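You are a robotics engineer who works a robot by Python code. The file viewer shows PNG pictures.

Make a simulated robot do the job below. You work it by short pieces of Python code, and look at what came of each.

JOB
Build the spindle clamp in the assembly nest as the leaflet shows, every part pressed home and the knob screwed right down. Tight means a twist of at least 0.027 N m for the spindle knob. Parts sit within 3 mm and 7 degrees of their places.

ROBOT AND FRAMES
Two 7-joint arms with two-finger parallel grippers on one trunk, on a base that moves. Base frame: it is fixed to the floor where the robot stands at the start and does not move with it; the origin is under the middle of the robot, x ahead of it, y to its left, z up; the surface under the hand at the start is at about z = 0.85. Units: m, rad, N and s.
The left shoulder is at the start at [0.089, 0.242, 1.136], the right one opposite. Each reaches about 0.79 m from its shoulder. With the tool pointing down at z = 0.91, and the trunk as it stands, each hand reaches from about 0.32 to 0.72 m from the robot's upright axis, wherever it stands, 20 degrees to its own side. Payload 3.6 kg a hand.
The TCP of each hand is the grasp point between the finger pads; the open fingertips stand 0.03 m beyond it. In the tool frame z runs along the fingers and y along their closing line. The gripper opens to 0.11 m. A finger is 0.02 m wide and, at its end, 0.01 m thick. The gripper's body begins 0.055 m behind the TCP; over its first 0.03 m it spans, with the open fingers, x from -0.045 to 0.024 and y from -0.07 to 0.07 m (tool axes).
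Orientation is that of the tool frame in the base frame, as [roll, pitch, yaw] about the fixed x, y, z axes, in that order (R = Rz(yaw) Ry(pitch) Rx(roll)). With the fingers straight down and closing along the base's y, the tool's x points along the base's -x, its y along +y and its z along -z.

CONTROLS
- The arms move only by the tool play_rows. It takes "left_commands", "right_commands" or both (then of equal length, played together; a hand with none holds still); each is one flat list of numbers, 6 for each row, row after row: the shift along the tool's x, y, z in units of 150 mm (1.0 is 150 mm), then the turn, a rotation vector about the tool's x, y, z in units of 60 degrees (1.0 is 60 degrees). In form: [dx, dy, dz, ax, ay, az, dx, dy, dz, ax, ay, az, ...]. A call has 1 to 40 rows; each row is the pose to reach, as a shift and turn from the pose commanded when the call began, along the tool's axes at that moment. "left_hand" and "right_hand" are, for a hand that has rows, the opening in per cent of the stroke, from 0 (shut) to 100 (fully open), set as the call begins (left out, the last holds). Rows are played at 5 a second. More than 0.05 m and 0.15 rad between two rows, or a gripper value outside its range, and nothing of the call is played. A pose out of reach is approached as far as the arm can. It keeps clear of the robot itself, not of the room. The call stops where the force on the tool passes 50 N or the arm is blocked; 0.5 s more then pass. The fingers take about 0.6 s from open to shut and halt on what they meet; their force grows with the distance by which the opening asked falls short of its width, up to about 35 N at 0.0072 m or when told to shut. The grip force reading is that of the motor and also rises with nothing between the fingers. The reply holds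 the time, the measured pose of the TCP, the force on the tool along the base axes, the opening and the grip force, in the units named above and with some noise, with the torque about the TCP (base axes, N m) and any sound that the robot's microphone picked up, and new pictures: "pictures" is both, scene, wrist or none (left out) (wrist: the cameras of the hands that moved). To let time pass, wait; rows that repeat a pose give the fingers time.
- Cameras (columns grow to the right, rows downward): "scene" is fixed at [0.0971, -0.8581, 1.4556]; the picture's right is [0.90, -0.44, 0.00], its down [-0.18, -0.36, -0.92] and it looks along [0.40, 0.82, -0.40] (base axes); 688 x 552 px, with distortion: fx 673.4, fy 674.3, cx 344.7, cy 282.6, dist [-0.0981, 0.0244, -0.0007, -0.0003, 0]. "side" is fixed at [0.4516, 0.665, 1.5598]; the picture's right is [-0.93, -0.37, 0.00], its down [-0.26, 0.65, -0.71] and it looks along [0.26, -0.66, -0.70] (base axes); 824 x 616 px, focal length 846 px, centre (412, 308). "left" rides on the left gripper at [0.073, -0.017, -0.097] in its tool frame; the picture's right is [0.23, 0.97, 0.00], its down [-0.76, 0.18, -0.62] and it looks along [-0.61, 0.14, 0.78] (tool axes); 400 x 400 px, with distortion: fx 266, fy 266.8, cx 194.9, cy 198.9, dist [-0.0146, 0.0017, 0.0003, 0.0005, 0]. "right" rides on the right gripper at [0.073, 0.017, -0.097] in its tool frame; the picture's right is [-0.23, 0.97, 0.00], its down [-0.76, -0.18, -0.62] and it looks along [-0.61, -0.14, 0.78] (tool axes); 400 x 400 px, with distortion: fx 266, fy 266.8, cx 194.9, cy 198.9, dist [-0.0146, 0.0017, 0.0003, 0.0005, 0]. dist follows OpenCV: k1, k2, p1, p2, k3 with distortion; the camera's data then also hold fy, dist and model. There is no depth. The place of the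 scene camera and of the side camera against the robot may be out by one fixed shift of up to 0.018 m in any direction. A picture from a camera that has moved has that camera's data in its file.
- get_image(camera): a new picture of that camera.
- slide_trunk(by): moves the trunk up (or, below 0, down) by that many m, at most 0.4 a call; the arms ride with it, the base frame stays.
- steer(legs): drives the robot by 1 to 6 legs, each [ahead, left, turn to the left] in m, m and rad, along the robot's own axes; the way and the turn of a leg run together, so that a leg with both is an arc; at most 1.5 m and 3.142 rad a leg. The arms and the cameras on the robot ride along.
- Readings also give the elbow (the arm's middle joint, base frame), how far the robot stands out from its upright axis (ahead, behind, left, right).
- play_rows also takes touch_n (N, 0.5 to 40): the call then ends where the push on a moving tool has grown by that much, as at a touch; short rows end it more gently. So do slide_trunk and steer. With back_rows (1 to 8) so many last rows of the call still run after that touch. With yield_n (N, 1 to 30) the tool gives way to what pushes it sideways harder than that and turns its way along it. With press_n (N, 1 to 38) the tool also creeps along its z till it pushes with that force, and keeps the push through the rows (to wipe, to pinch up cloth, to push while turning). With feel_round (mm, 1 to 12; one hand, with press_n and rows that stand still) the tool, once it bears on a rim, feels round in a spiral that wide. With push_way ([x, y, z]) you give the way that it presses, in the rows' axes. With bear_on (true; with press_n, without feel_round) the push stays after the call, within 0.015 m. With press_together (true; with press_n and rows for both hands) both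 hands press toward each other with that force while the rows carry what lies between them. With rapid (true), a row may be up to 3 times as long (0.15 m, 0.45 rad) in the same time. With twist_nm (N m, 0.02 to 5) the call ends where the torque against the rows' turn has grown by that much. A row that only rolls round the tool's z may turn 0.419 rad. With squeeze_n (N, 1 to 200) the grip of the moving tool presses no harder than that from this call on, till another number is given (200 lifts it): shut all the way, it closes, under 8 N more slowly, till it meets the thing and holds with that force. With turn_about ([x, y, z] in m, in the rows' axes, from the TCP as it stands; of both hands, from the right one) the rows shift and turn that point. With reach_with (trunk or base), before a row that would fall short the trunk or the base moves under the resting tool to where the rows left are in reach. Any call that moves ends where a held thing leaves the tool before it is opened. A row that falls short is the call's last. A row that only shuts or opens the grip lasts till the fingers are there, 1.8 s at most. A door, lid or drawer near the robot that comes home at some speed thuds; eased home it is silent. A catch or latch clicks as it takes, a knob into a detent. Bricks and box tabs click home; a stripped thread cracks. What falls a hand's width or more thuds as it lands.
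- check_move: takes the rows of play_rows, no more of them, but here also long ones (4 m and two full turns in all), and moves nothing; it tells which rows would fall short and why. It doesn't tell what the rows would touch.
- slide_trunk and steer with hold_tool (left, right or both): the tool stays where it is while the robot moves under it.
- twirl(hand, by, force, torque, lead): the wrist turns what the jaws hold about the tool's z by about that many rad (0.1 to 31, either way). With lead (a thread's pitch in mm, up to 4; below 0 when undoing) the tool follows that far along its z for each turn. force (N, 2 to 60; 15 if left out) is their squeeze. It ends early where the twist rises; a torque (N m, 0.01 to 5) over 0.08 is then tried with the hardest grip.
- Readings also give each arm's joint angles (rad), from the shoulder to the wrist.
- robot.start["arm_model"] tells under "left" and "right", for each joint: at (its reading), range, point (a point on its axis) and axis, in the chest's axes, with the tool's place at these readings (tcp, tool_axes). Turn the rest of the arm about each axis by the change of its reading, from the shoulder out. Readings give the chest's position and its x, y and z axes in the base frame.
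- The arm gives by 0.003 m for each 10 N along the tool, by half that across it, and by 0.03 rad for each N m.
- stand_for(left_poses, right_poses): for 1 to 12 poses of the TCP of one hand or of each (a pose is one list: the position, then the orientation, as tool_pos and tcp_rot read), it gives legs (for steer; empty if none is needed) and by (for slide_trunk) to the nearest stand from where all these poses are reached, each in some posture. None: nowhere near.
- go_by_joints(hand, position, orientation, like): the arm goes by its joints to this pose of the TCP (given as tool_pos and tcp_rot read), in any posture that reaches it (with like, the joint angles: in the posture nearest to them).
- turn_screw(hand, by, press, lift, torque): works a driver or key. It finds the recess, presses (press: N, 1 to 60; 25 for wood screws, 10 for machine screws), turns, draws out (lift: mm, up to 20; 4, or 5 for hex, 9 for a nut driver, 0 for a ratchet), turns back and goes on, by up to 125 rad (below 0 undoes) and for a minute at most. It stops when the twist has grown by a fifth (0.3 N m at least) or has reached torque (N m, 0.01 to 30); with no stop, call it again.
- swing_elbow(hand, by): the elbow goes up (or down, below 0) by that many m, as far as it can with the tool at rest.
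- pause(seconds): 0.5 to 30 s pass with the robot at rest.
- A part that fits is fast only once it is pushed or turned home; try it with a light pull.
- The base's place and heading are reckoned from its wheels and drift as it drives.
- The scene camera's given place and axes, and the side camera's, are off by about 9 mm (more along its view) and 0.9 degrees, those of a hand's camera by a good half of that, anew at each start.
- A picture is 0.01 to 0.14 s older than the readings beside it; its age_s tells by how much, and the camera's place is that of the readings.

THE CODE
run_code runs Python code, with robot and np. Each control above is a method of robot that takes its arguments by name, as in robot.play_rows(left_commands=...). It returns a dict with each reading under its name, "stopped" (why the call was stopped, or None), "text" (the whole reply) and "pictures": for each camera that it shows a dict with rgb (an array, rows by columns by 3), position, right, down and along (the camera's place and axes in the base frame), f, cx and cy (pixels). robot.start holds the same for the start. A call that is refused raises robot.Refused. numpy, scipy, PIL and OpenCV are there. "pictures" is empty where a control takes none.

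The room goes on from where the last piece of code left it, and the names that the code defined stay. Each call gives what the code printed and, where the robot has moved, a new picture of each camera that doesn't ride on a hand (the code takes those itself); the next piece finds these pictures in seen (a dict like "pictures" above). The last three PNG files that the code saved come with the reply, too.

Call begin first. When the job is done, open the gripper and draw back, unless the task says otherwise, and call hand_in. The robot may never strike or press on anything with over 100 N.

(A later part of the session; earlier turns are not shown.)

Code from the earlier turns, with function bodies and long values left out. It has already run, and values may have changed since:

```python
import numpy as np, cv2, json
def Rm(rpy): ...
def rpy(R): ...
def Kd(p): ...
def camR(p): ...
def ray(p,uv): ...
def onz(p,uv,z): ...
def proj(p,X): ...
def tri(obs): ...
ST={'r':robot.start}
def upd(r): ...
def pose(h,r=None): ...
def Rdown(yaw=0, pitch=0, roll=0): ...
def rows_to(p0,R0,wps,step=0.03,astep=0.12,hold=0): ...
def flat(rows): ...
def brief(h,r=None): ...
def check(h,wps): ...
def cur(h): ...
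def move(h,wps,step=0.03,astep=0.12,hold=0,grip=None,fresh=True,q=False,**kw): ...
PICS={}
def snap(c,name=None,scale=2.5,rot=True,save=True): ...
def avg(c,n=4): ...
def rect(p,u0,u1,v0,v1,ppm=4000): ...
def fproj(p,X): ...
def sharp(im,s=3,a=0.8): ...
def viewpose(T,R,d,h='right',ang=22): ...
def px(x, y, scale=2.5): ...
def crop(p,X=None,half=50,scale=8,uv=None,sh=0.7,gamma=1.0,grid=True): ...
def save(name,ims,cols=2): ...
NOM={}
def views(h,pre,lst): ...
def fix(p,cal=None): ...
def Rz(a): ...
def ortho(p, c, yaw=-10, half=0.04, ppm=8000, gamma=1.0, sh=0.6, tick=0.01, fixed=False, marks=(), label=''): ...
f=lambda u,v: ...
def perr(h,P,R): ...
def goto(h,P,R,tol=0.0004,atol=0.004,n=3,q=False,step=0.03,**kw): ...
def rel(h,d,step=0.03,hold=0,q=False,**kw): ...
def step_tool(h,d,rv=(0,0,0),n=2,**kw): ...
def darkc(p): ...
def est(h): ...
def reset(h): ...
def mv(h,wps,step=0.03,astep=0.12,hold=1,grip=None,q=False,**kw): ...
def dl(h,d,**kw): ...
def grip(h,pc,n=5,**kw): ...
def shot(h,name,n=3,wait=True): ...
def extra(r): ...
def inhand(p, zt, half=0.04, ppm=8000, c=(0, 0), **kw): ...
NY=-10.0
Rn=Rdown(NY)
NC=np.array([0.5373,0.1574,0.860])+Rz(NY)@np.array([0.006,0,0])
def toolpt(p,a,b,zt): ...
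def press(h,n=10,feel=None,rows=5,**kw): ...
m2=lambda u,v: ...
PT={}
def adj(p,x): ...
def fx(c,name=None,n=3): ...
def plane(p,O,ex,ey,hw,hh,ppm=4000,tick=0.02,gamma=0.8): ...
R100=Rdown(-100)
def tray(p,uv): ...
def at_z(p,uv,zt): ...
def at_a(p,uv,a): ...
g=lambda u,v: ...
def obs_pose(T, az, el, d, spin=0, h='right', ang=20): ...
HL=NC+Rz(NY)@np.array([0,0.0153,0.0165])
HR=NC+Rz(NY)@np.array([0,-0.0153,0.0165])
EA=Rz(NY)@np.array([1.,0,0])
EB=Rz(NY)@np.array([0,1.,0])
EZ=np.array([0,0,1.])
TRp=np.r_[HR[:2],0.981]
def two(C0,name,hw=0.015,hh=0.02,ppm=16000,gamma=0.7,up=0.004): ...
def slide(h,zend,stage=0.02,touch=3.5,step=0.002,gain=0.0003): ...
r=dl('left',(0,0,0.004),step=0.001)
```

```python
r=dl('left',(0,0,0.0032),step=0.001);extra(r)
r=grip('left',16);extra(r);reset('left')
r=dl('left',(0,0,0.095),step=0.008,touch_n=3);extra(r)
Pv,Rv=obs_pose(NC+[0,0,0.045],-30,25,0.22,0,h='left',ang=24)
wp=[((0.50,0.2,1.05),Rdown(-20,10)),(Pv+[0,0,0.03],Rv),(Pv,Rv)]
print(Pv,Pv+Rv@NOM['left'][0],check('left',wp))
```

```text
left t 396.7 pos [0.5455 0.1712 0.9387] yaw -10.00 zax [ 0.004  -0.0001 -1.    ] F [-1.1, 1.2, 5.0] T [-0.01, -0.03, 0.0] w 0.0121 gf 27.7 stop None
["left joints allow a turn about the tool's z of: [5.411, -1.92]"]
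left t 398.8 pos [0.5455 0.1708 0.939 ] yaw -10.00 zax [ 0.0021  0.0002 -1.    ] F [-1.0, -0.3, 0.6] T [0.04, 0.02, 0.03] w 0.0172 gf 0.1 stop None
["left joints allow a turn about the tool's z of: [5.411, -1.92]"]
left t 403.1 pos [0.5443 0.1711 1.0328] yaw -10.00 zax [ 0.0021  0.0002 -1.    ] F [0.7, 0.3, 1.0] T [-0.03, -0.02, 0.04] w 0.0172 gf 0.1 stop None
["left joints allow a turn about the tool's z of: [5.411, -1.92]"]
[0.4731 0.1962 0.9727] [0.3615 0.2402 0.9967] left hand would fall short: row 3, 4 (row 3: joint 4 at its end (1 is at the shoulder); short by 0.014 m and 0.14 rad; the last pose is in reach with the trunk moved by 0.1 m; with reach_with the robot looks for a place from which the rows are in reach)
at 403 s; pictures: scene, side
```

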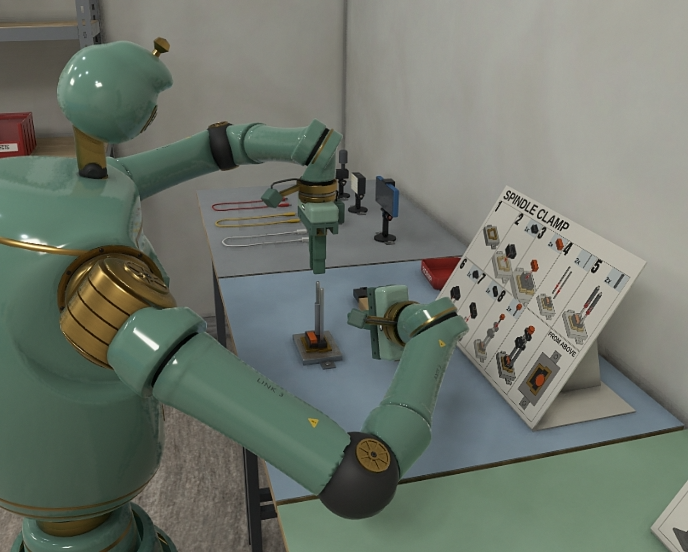

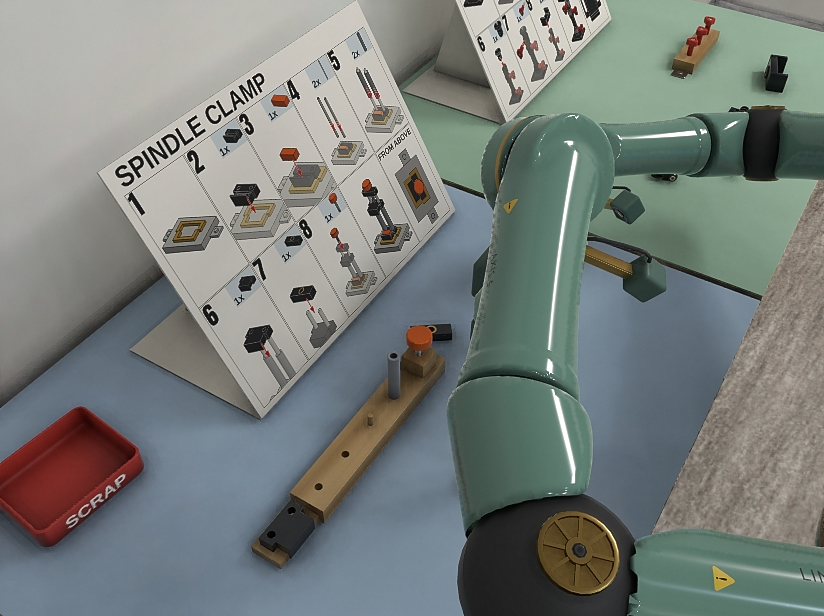

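```python
Pv,Rv=obs_pose(NC+[0,0,0.04],-115,22,0.22,0,h='left',ang=24)
wp=[((0.57,0.26,1.05),Rdown(-70,15)),(Pv+[0,0.01,0.03],Rv),(Pv,Rv)]
t=check('left',wp);print(Pv,Pv+Rv@NOM['left'][0],t)
if 'every' in t:
    mv('left',wp,grip=100)
    p=shot('left','v0')
    ex=Rz(-115)@np.array([0,-1.,0])
    save('o',[plane(p,HL+[0,0,0.04],ex,-EZ,0.04,0.07,7000,tick=0.01,gamma=0.65),plane(p,HL+[0,0,0.005],ex,-EZ,0.025,0.025,16000,tick=0.01,gamma=0.55)])
```

```text
[0.5782 0.2328 0.9633] [0.6128 0.3488 0.9812] every row is in reach
left t 407.2 pos [0.5794 0.2327 0.9617] yaw -115.09 zax [-0.2962 -0.6308 -0.7172] F [0.0, 0.0, -0.1] T [-0.01, -0.01, -0.01] w 0.1099 gf 0.1 stop None
at 408 s; pictures: scene, side, o.png
```

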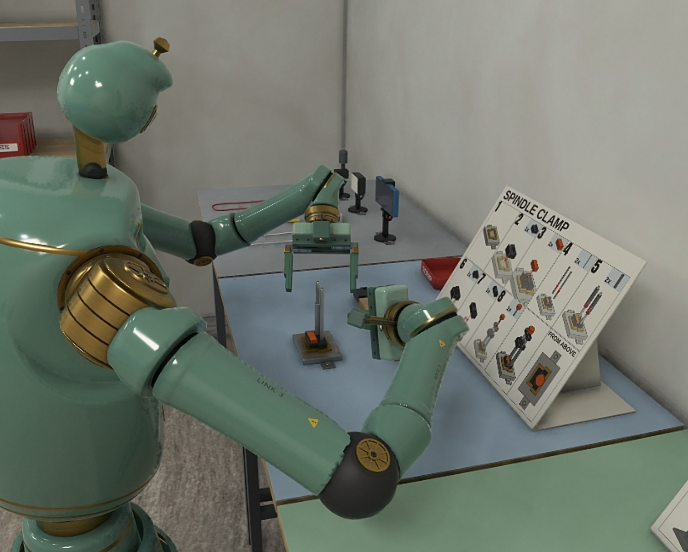

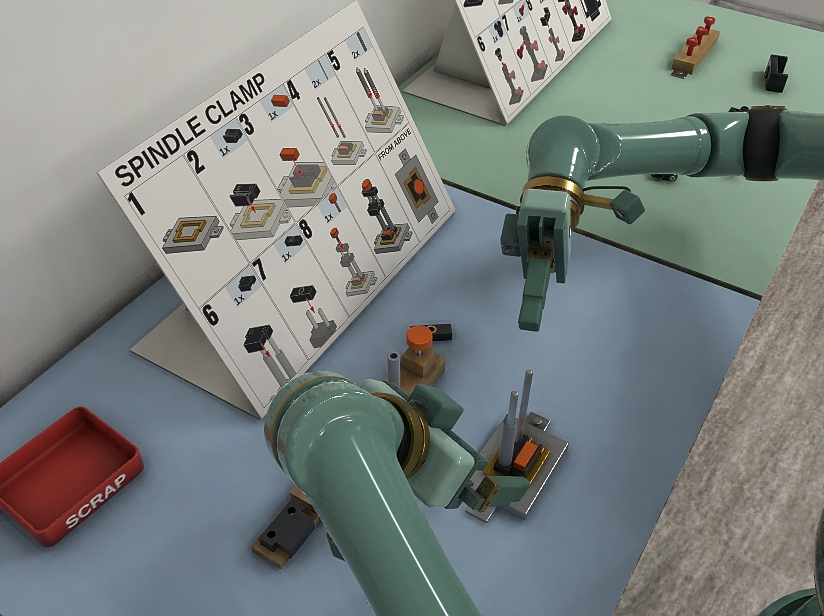

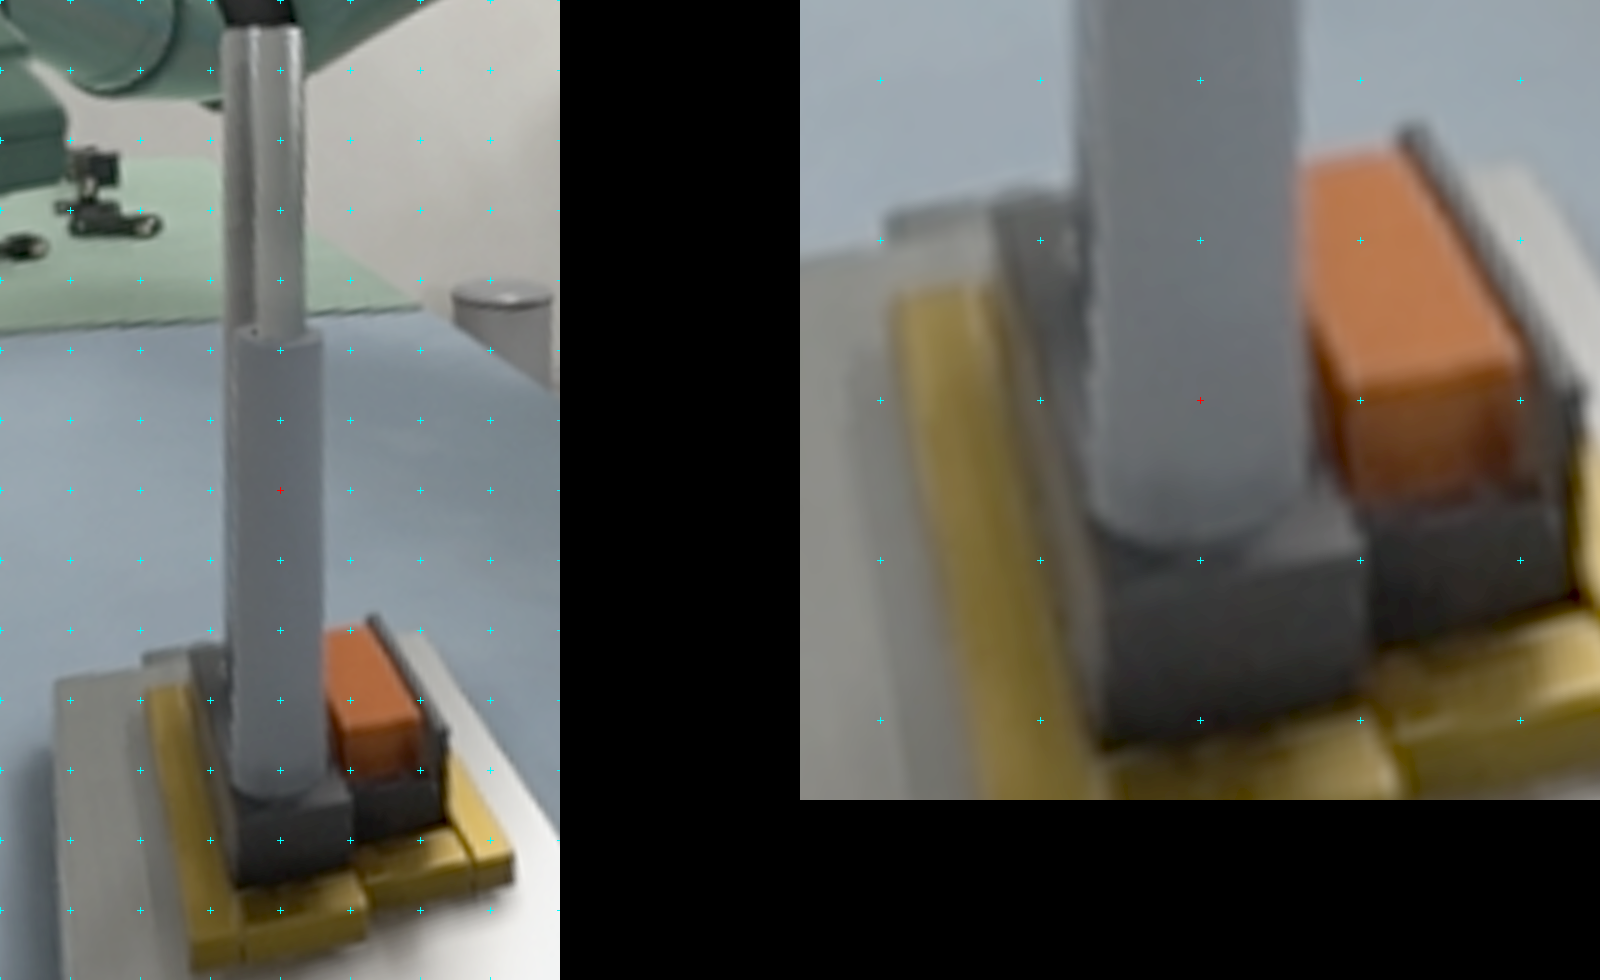

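```python
S2=PT['sl2']+EA*0.001
wp=[((0.60,0.26,1.04),Rdown(-80,20)),((0.66,0.19,1.04),Rn),((S2[0],S2[1],1.02),Rn)]
print(check('left',wp))
mv('left',wp,grip=28)
mv('left',((S2[0],S2[1],0.976),Rn),step=0.015)
p=shot('left','u0')
save('o',[ortho(p,S2,yaw=NY,half=0.02,ppm=16000,marks=[(0,0,0.0035),(0,0,0.0065)]),cv2.resize(p['rgb'],(640,640),interpolation=cv2.INTER_CUBIC)])
print(Rz(-NY)@(toolpt(p,0,0,0.04)-S2))
```

```text
every row is in reach
left t 412.7 pos [0.6797 0.1315 1.018 ] yaw -9.66 zax [-0.0031 -0.0001 -1.    ] F [-0.4, 0.4, -1.0] T [0.04, 0.0, -0.02] w 0.0302 gf 0.1 stop None
left t 413.8 pos [0.681  0.1334 0.9771] yaw -10.23 zax [-0.0011 -0.0004 -1.    ] F [-0.5, 0.7, 0.1] T [0.0, 0.0, 0.0] w 0.0302 gf 0.1 stop None
[0.0001 0.001  0.0009]
at 414 s; pictures: scene, side, o.png
```

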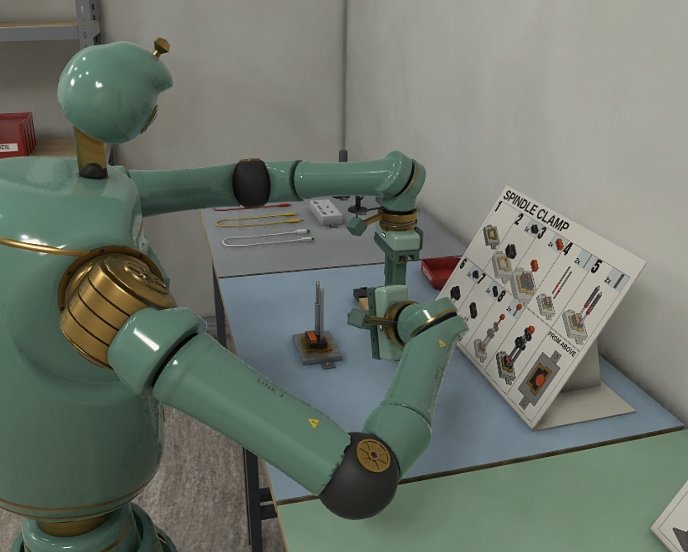

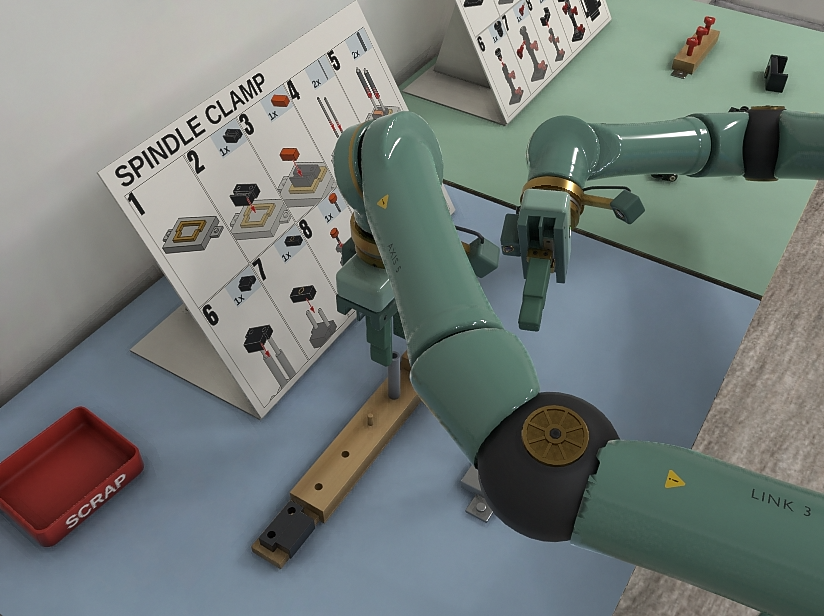

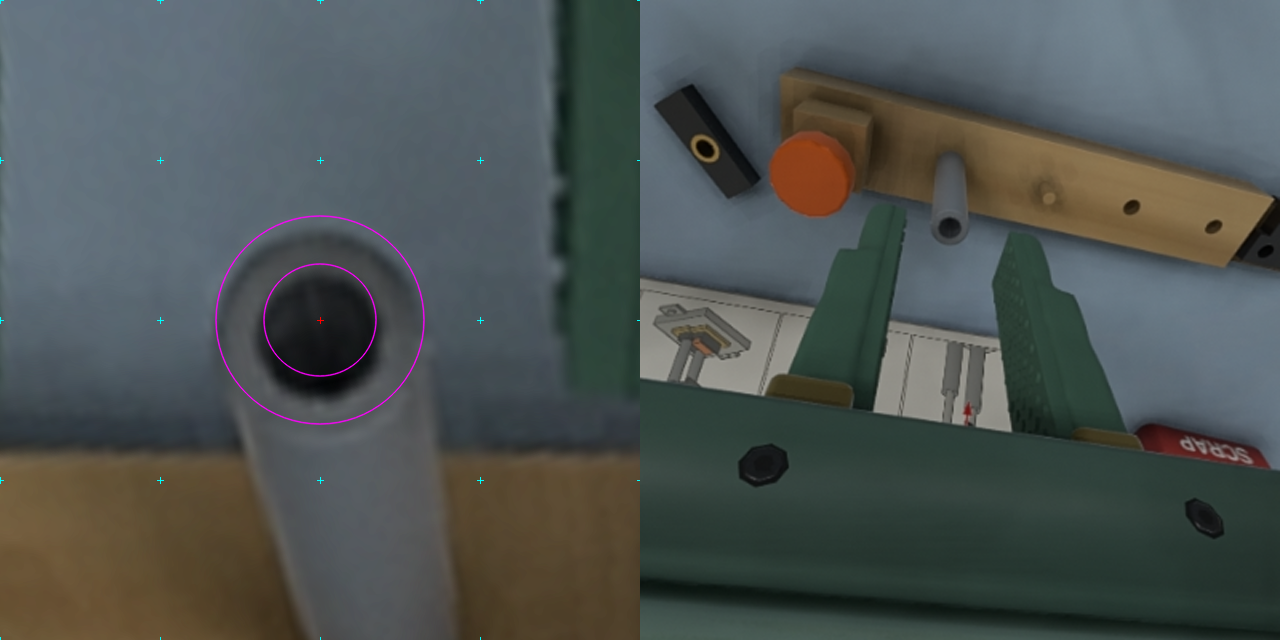

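```python
P=est('left')[0];G=P-EA*0.001-EB*0.0008
r=mv('left',((G[0],G[1],0.936),Rn),step=0.006,touch_n=3)
grip('left',0,n=6,squeeze_n=30)
p=shot('left','u1');print(ST['r']['left_mean force'])
r=dl('left',(0,0,0.05),step=0.003,touch_n=5);extra(r)
assert not r['stopped']
T=HR-EA*0.0007-EB*0.0006
mv('left',[((G[0],G[1],1.07),Rn),((T[0],T[1],1.07),Rn)],step=0.025)
r=mv('left',((T[0],T[1],1.0475),Rn),step=0.005,touch_n=3)
pl,pr=two(TRp+[0,0,0.001],'u3')
```

```text
left t 416.6 pos [0.6811 0.133  0.9356] yaw -10.23 zax [-0.0011 -0.0004 -1.    ] F [0.5, -0.7, -0.5] T [0.0, -0.02, 0.0] w 0.0302 gf 0.0 stop None
left t 418.5 pos [0.6807 0.1332 0.9361] yaw -10.06 zax [ 0.007  -0.0006 -1.    ] F [-0.2, -1.0, 1.2] T [-0.06, -0.03, 0.0] w 0.0121 gf 26.7 stop None
[0.06, -0.65, 2.09]
left t 422.9 pos [0.6815 0.1322 0.9853] yaw -10.06 zax [ 0.0073  0.0013 -1.    ] F [0.2, 0.7, -0.1] T [-0.03, 0.0, 0.01] w 0.0121 gf 26.8 stop None
["left joints allow a turn about the tool's z of: [4.712, -1.92]"]
left t 425.3 pos [0.539  0.1407 1.0696] yaw -9.60 zax [ 0.0001  0.0006 -1.    ] F [0.4, -0.5, 0.7] T [0.03, -0.02, 0.02] w 0.0121 gf 26.9 stop None
left t 426.7 pos [0.5398 0.1408 1.0477] yaw -10.06 zax [-0.0038  0.0013 -1.    ] F [-0.1, -0.1, 0.0] T [0.01, 0.02, -0.01] w 0.0121 gf 26.8 stop None
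at 427 s; pictures: scene, side, o.png
```

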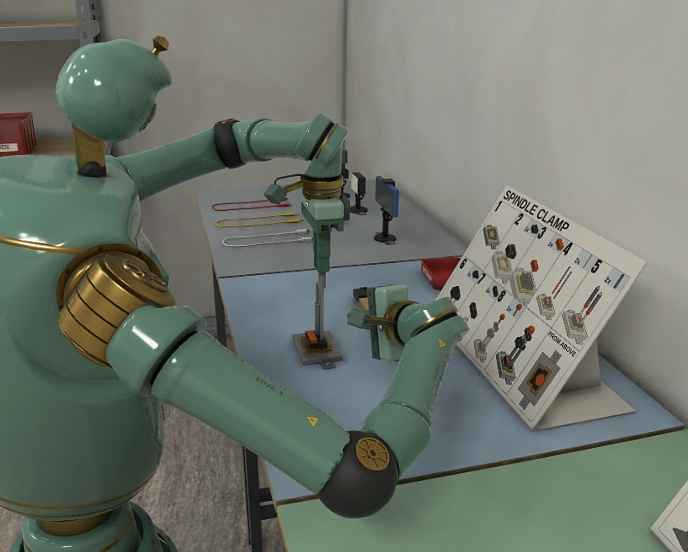

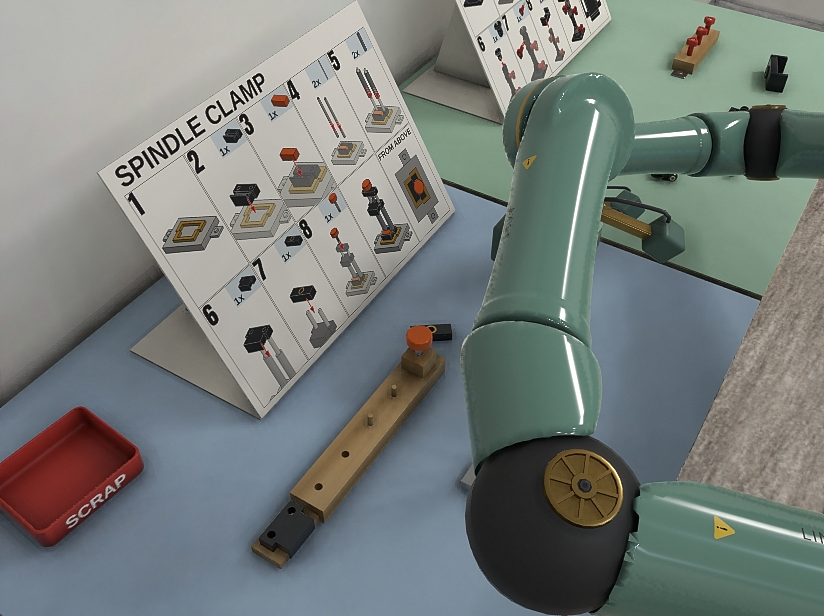

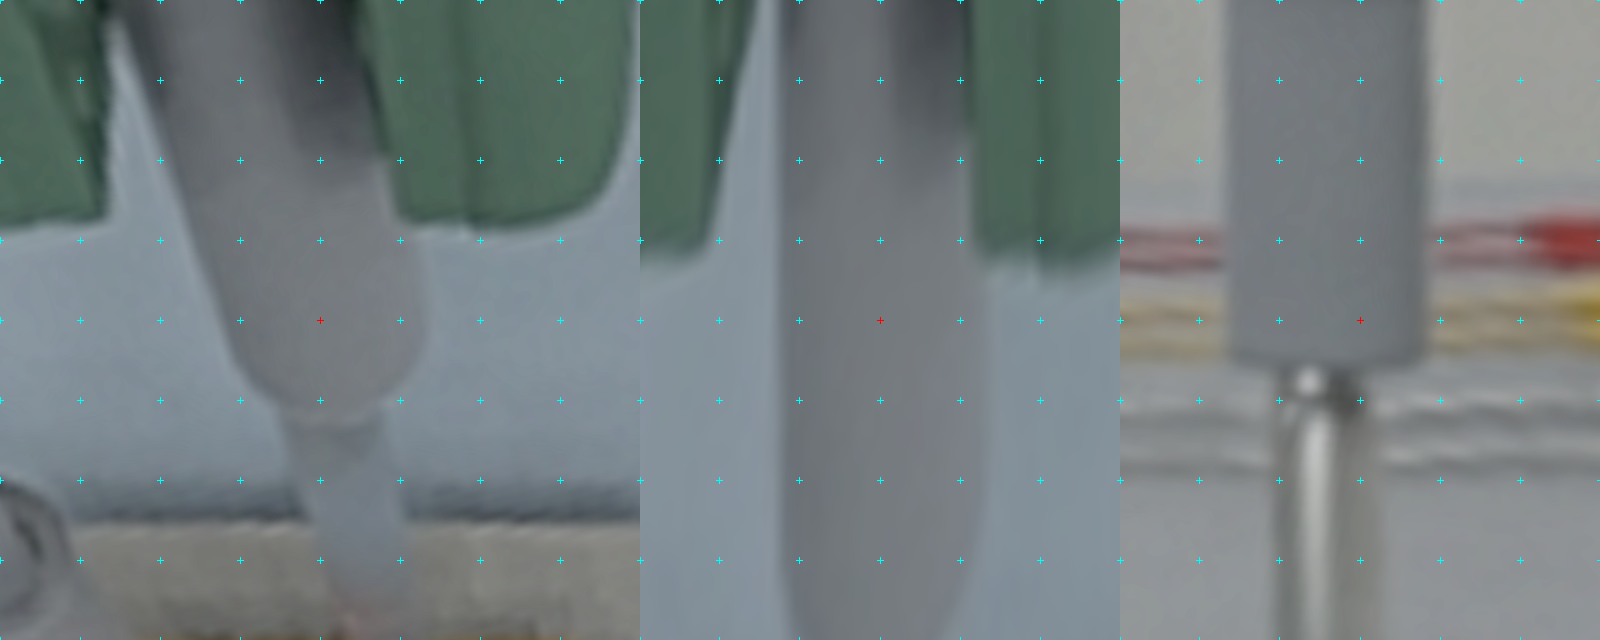

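```python
dl('left',EB*0.0013)
r=dl('left',-EZ*0.017,step=0.001,touch_n=2.5);extra(r)
pl,pr=two(TRp+[0,0,0.001],'u4');print(ST['r']['left_mean force'])
```

```text
left t 427.7 pos [0.539  0.1417 1.0482] yaw -10.06 zax [-0.0019  0.0009 -1.    ] F [0.2, -0.6, -0.1] T [0.0, -0.02, 0.03] w 0.0121 gf 27.0 stop None
left t 431.5 pos [0.541  0.1431 1.03  ] yaw -10.06 zax [-0.0019  0.0009 -1.    ] F [-0.3, -0.5, -0.2] T [0.0, -0.01, 0.01] w 0.0121 gf 26.7 stop None
["left joints allow a turn about the tool's z of: [5.411, -1.745]"]
[-0.11, 0.24, 0.05]
at 432 s; pictures: scene, side, o.png
```

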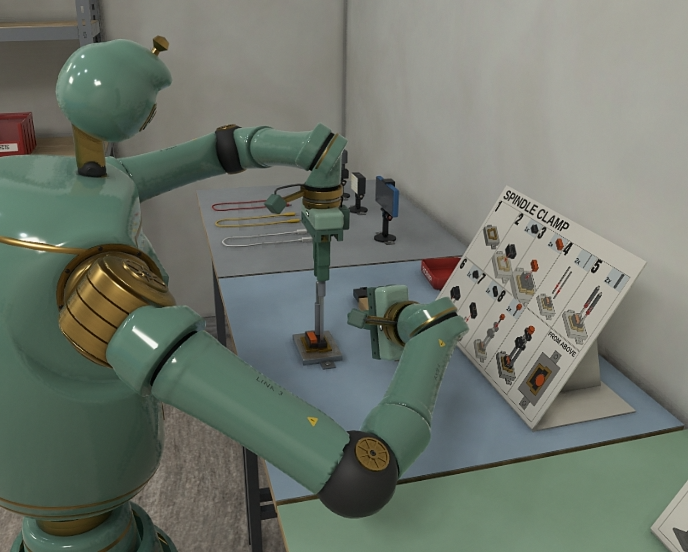

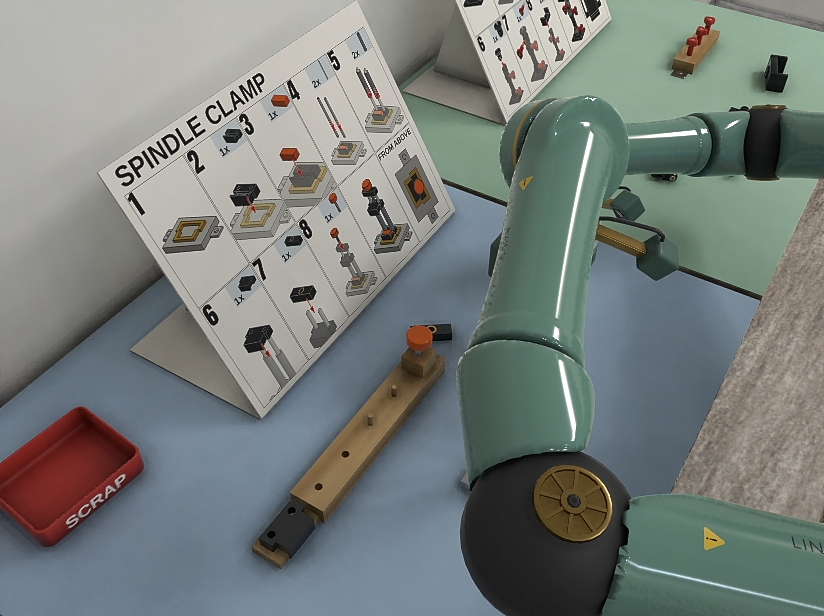

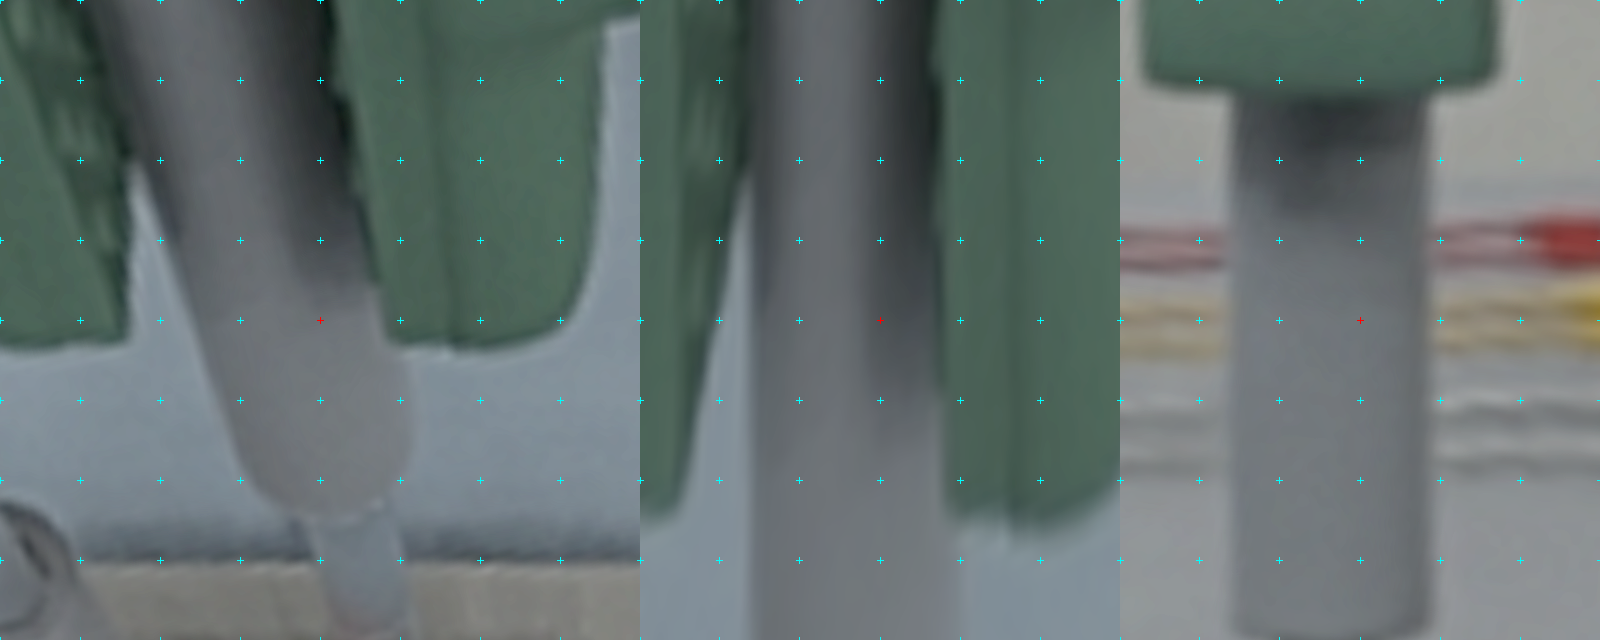

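```python
slide('left',0.932)
Pz=est('left')[0]
r=dl('left',(0,0,-0.004),step=0.001);extra(r)
upd(robot.pause(seconds=1.0));print(ST['r']['left_mean force']);extra(ST['r'])
r=dl('left',(0,0,0.004),step=0.001);extra(r)
pl,pr=two(HR,'u5',hw=0.02,hh=0.035,ppm=9000,up=0.02);print(ST['r']['left_mean force'])
```

```text
[0.5395 0.1431 1.0102] [-0.57, -0.17, -0.28] [0.0, 0.0, -0.02] [] None
[0.5405 0.1414 0.9908] [-1.68, 0.34, 0.63] [0.03, 0.14, 0.0] [] None
[0.5397 0.143  0.971 ] [0.0, 0.2, -0.25] [0.01, 0.05, 0.02] [] None
[0.5402 0.1415 0.951 ] [0.25, 0.3, -0.28] [-0.03, -0.01, -0.03] [] None
[0.5408 0.1421 0.9402] [-0.35, 0.43, 1.36] [-0.01, 0.01, 0.0] [] STOP
left t 447.6 pos [0.5407 0.1421 0.9402] yaw -10.00 zax [-0.0009  0.0006 -1.    ] F [-0.3, -0.1, 9.7] T [0.06, 0.09, -0.01] w 0.0121 gf 27.1 stop None
["left joints allow a turn about the tool's z of: [5.411, -1.92]"]
[-0.76, 0.75, 8.39]
[]
left t 449.7 pos [0.5405 0.1423 0.9402] yaw -10.00 zax [ 0.0011  0.0002 -1.    ] F [0.2, -0.5, 0.9] T [0.02, -0.02, -0.03] w 0.0121 gf 26.7 stop None
["left joints allow a turn about the tool's z of: [5.411, -1.92]"]
[0.39, -0.36, 1.17]
at 450 s; pictures: scene, side, o.png
```

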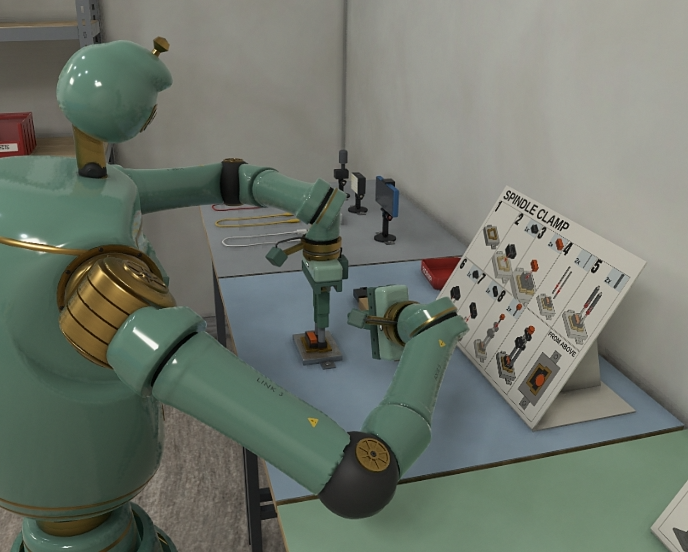

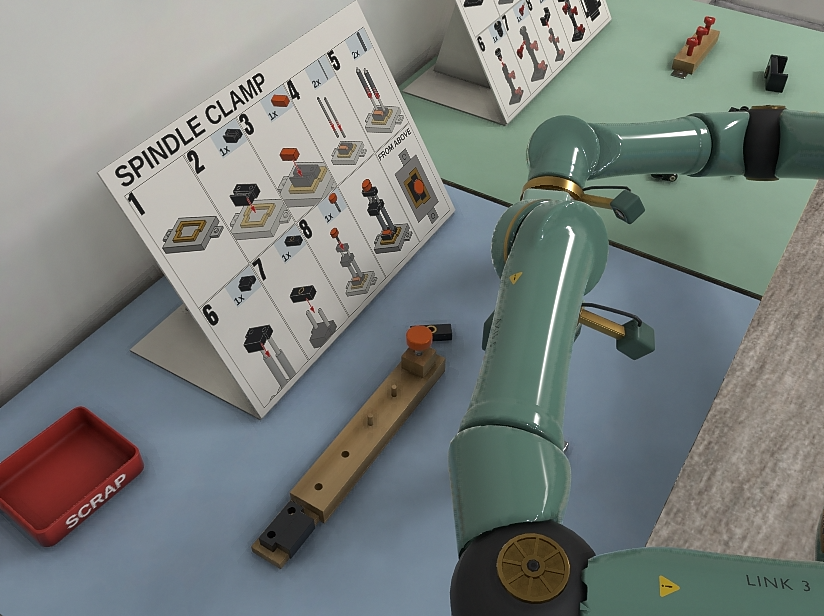

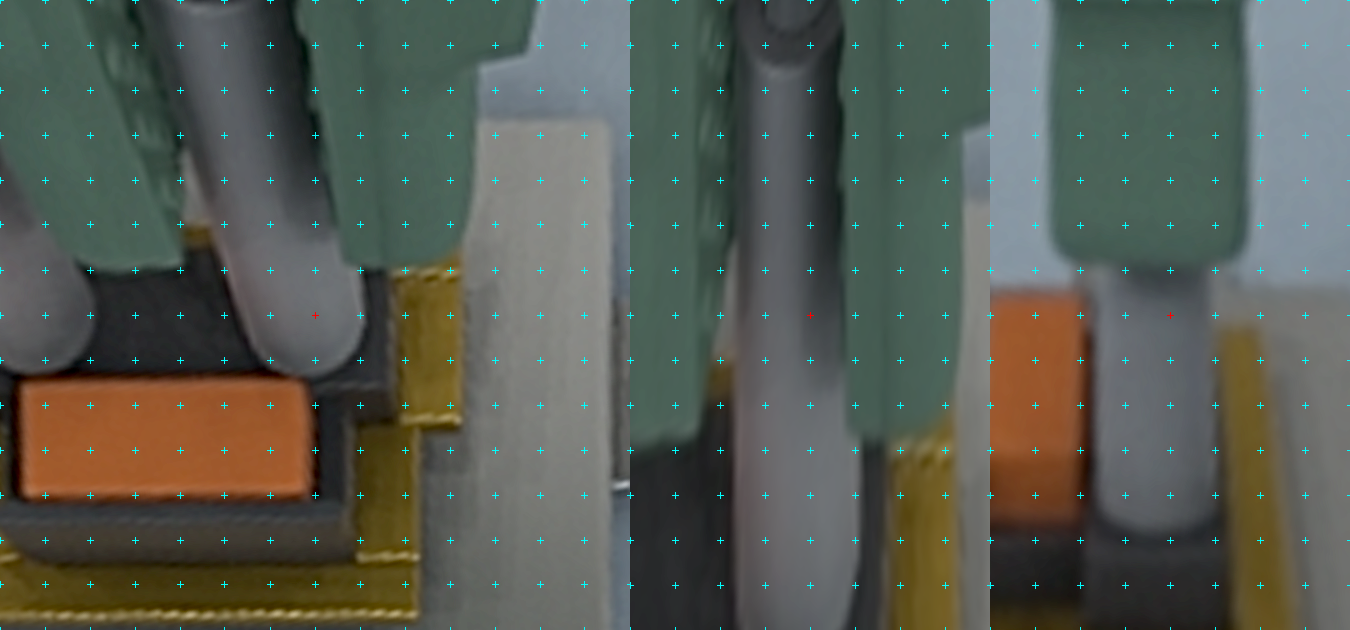

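```python
r=grip('left',16);extra(r)
r=dl('left',(0,0,0.095),step=0.008,touch_n=3);extra(r)
JH=(PT['jawh1']+PT['jawh2'])/2
mv('left',[((0.62,0.25,1.04),Rn),((JH[0],JH[1],0.98),Rn),((JH[0]-0.005,JH[1],0.935),Rn)],grip=100)
p=shot('left','j0')
mv('left',((JH[0]-0.01,JH[1]+0.02,0.94),Rdown(-100,20)))
p1=shot('left','j1')
mv('left',((JH[0]-0.02,JH[1],0.94),Rdown(-10,25)))
p2=shot('left','j2')
save('o',[ortho(q,JH,yaw=NY,half=0.045,ppm=7000,gamma=0.6) for q in(p,p1,p2)]+[cv2.resize(p1['rgb'][:280,50:330],(630,630),interpolation=cv2.INTER_CUBIC)],2)
```

```text
left t 451.6 pos [0.5386 0.1427 0.939 ] yaw -10.00 zax [ 0.0011  0.0002 -1.    ] F [-0.1, -0.3, 0.6] T [-0.02, 0.01, 0.03] w 0.0171 gf 0.1 stop None
["left joints allow a turn about the tool's z of: [5.411, -1.92]"]
left t 455.8 pos [0.5392 0.1419 1.0329] yaw -10.00 zax [ 0.0011  0.0002 -1.    ] F [-0.1, 0.6, -0.4] T [0.0, -0.02, 0.0] w 0.0171 gf 0.1 stop None
["left joints allow a turn about the tool's z of: [5.411, -1.745]"]
left t 458.7 pos [0.7118 0.313  0.9364] yaw -10.12 zax [ 0.0023 -0.0041 -1.    ] F [0.5, 0.1, -0.1] T [0.01, 0.01, 0.0] w 0.1098 gf 0.0 stop None
left t 462.4 pos [0.7078 0.3308 0.9387] yaw -100.13 zax [-0.0653 -0.3376 -0.939 ] F [0.7, 0.4, -0.1] T [0.01, -0.02, 0.01] w 0.1098 gf 0.1 stop None
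left t 466.1 pos [0.6982 0.312  0.9379] yaw -9.94 zax [ 0.4172 -0.071  -0.906 ] F [0.3, -0.3, 0.5] T [-0.03, 0.01, -0.05] w 0.1098 gf 0.1 stop None
at 467 s; pictures: scene, side, o.png
```

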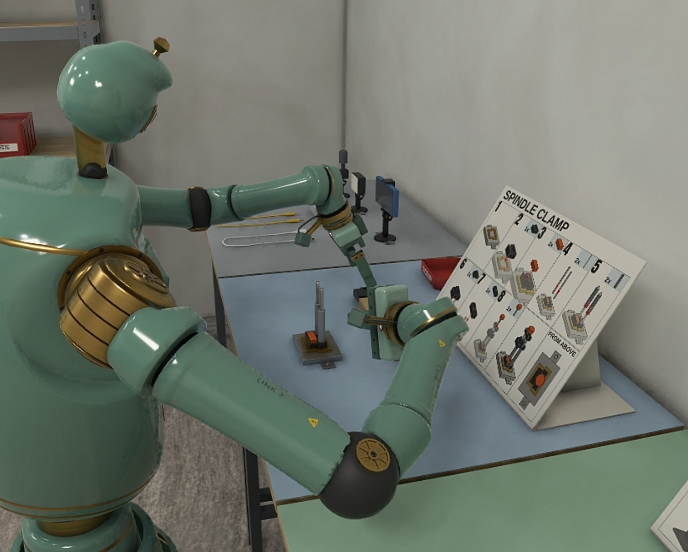

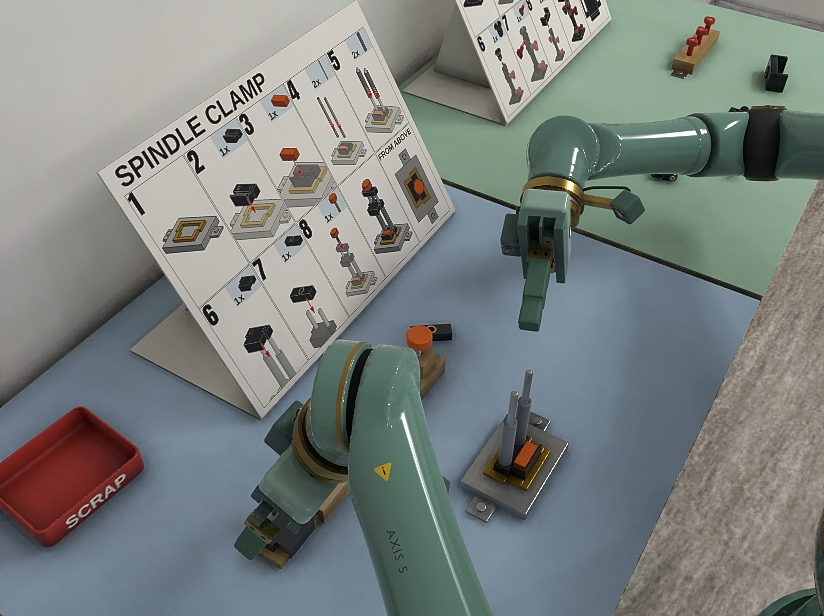

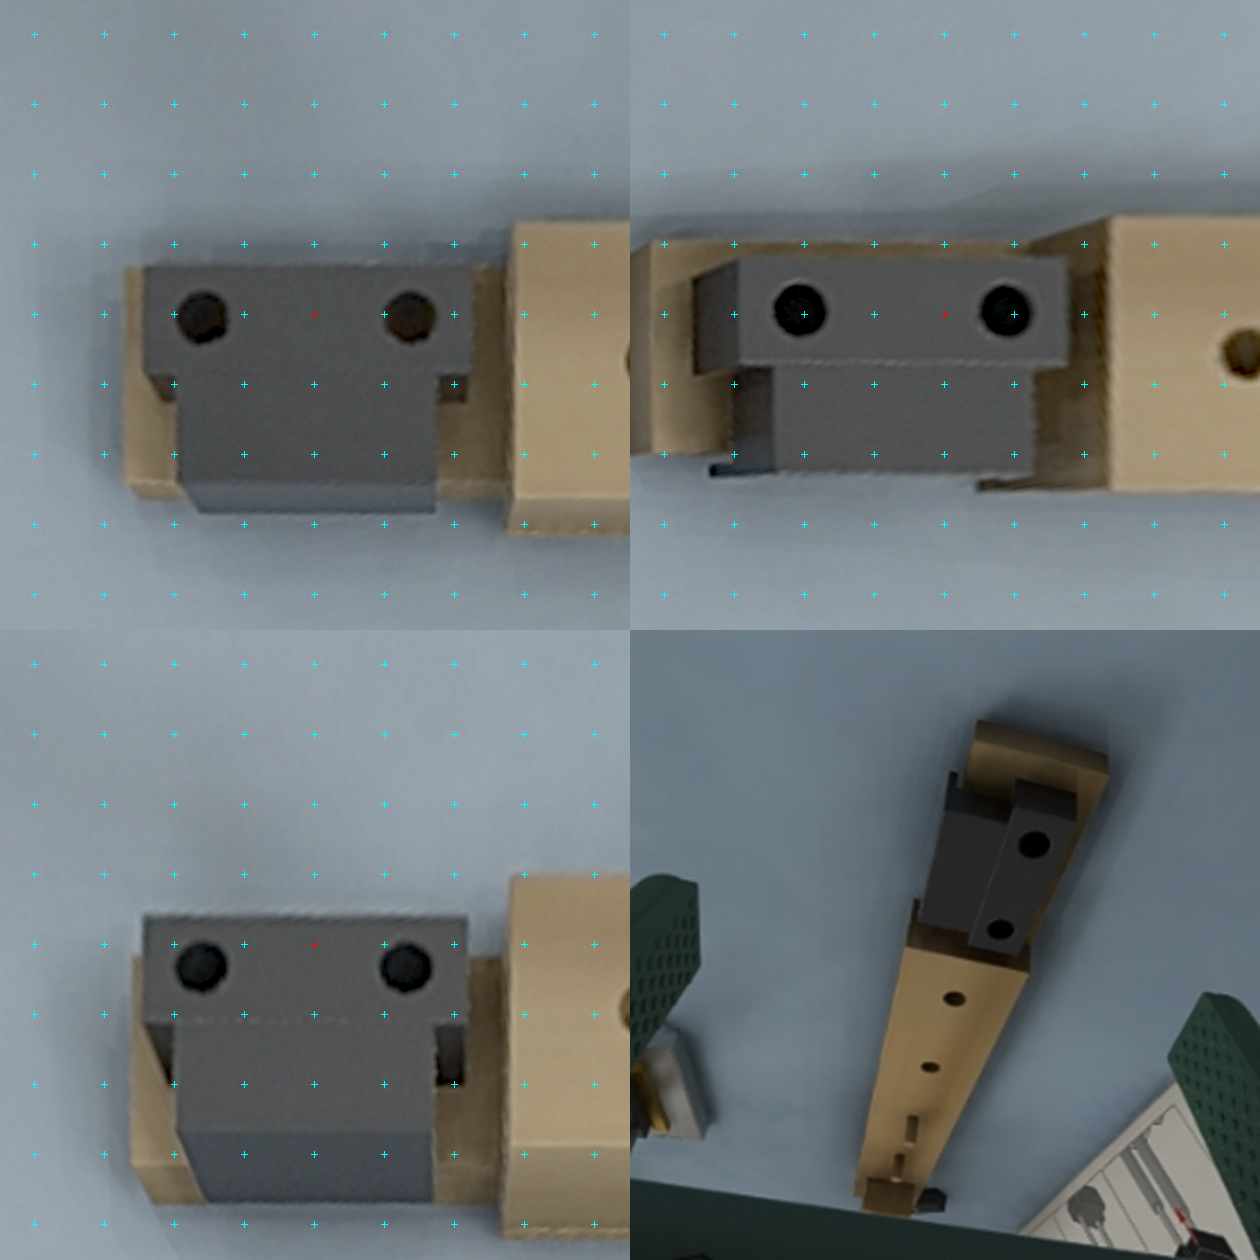

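```python
JH=np.r_[JH[:2],0.872]+EB*0.001
G=JH-EA*0.008
mv('left',[((G[0],G[1],0.945),Rdown(-50,10)),((G[0],G[1],0.93),R100)],grip=48)
mv('left',((G[0],G[1],0.915),R100))
p=shot('left','j3')
jaw=[(0.008,0.024),(0.008,-0.024),(-0.008,-0.024),(-0.008,-0.019),(-0.024,-0.019),(-0.024,0.019),(-0.008,0.019),(-0.008,0.024)]
jm=[jaw,(0,0.0153,0.0036),(0,-0.0153,0.0036)]
save('o',[ortho(q,JH,yaw=NY,half=0.04,ppm=9000,gamma=0.6,marks=jm) for q in(p,PICS['j0'])])
print(Rz(-NY)@(toolpt(p,0,0,0.04)-JH))
```

```text
left t 470.3 pos [0.7097 0.3146 0.9292] yaw -100.02 zax [ 0.0023  0.0037 -1.    ] F [1.0, 0.4, 0.4] T [-0.02, 0.0, 0.0] w 0.0526 gf 0.0 stop None
left t 471.1 pos [0.7086 0.3131 0.916 ] yaw -99.96 zax [ 0.0023  0.0037 -1.    ] F [0.2, 0.5, 0.0] T [-0.03, 0.03, 0.03] w 0.0526 gf 0.0 stop None
[-0.0082 -0.0006  0.0036]
at 472 s; pictures: scene, side, o.png
```

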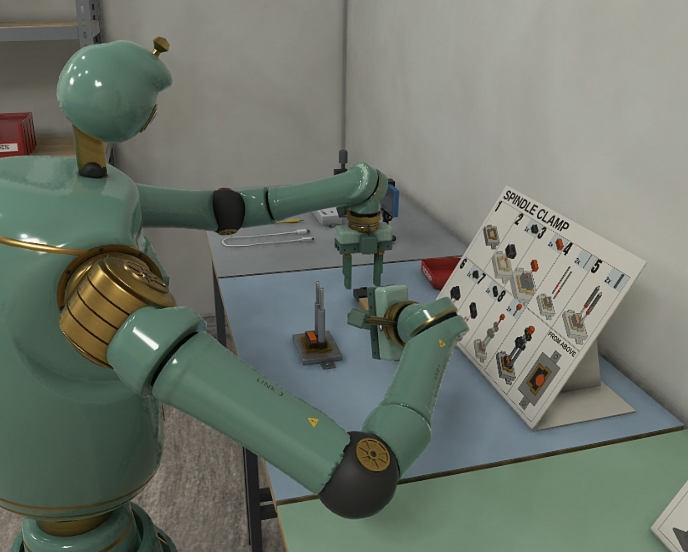

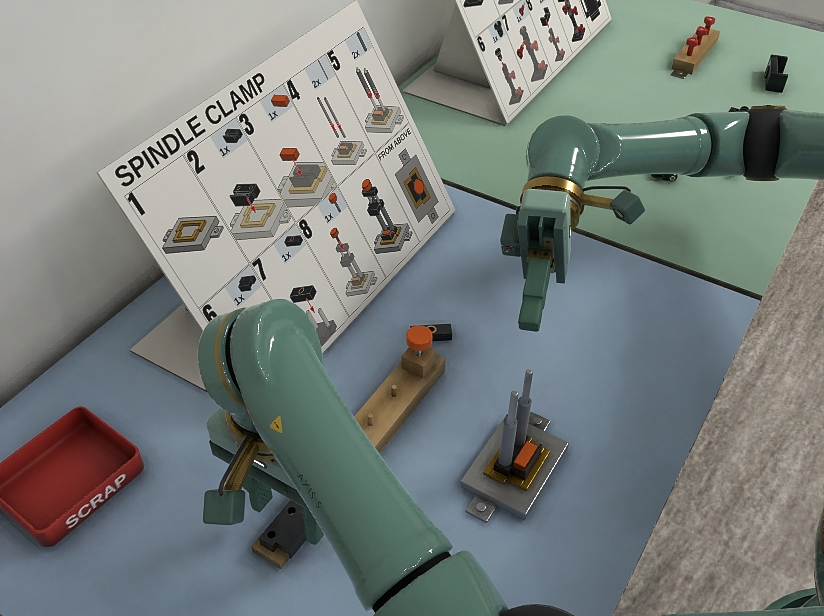

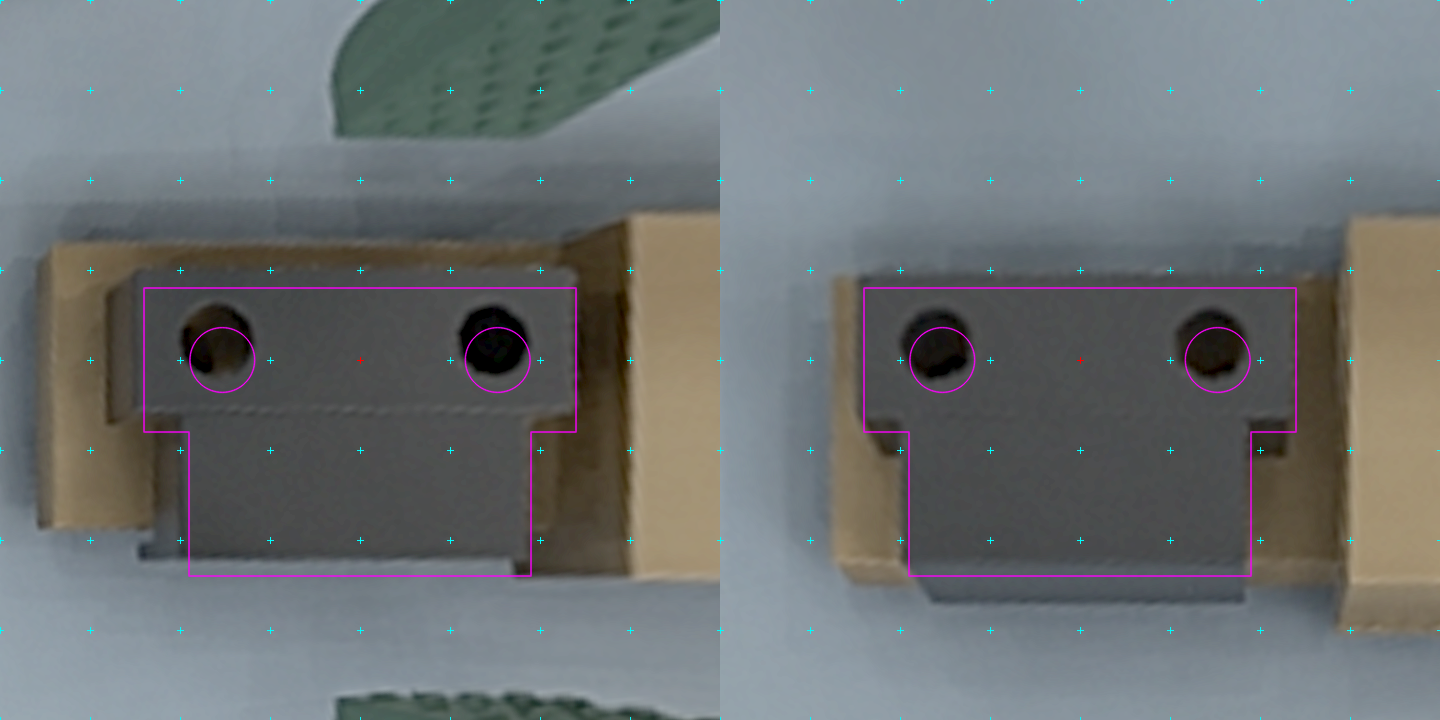

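```python
P=est('left')[0];G=P+EA*0.0022+EB*0.001
r=mv('left',((G[0],G[1],0.8935),R100),step=0.003,touch_n=3)
assert not r['stopped']
grip('left',0,n=6,squeeze_n=30)
p=shot('left','j4');print(ST['r']['left_mean force'])
r=dl('left',(0,0,0.03),step=0.003,touch_n=5);extra(r)
p2=shot('left','j5');print(ST['r']['left_mean force'])
save('o',[inhand(q,0.0215,half=0.035,ppm=10000,gamma=0.6,tick=0.005) for q in(p,p2)],2)
```

```text
left t 473.9 pos [0.711  0.3149 0.8944] yaw -99.96 zax [ 0.0023  0.0037 -1.    ] F [0.7, -0.7, 0.5] T [0.01, 0.0, -0.01] w 0.0526 gf 0.2 stop None
left t 475.9 pos [0.7114 0.3148 0.8949] yaw -99.96 zax [ 0.0013  0.0038 -1.    ] F [-1.2, -0.1, 1.5] T [-0.01, -0.01, 0.01] w 0.031 gf 27.4 stop None
[-0.34, -0.07, 1.56]
left t 478.8 pos [0.7121 0.3127 0.9241] yaw -99.96 zax [ 0.0013  0.0038 -1.    ] F [0.0, -0.2, -0.5] T [0.03, -0.01, -0.01] w 0.031 gf 27.4 stop None
["left joints allow a turn about the tool's z of: [2.793, -3.491]"]
[-0.26, 0.19, -0.32]
at 479 s; pictures: scene, side, o.png
```

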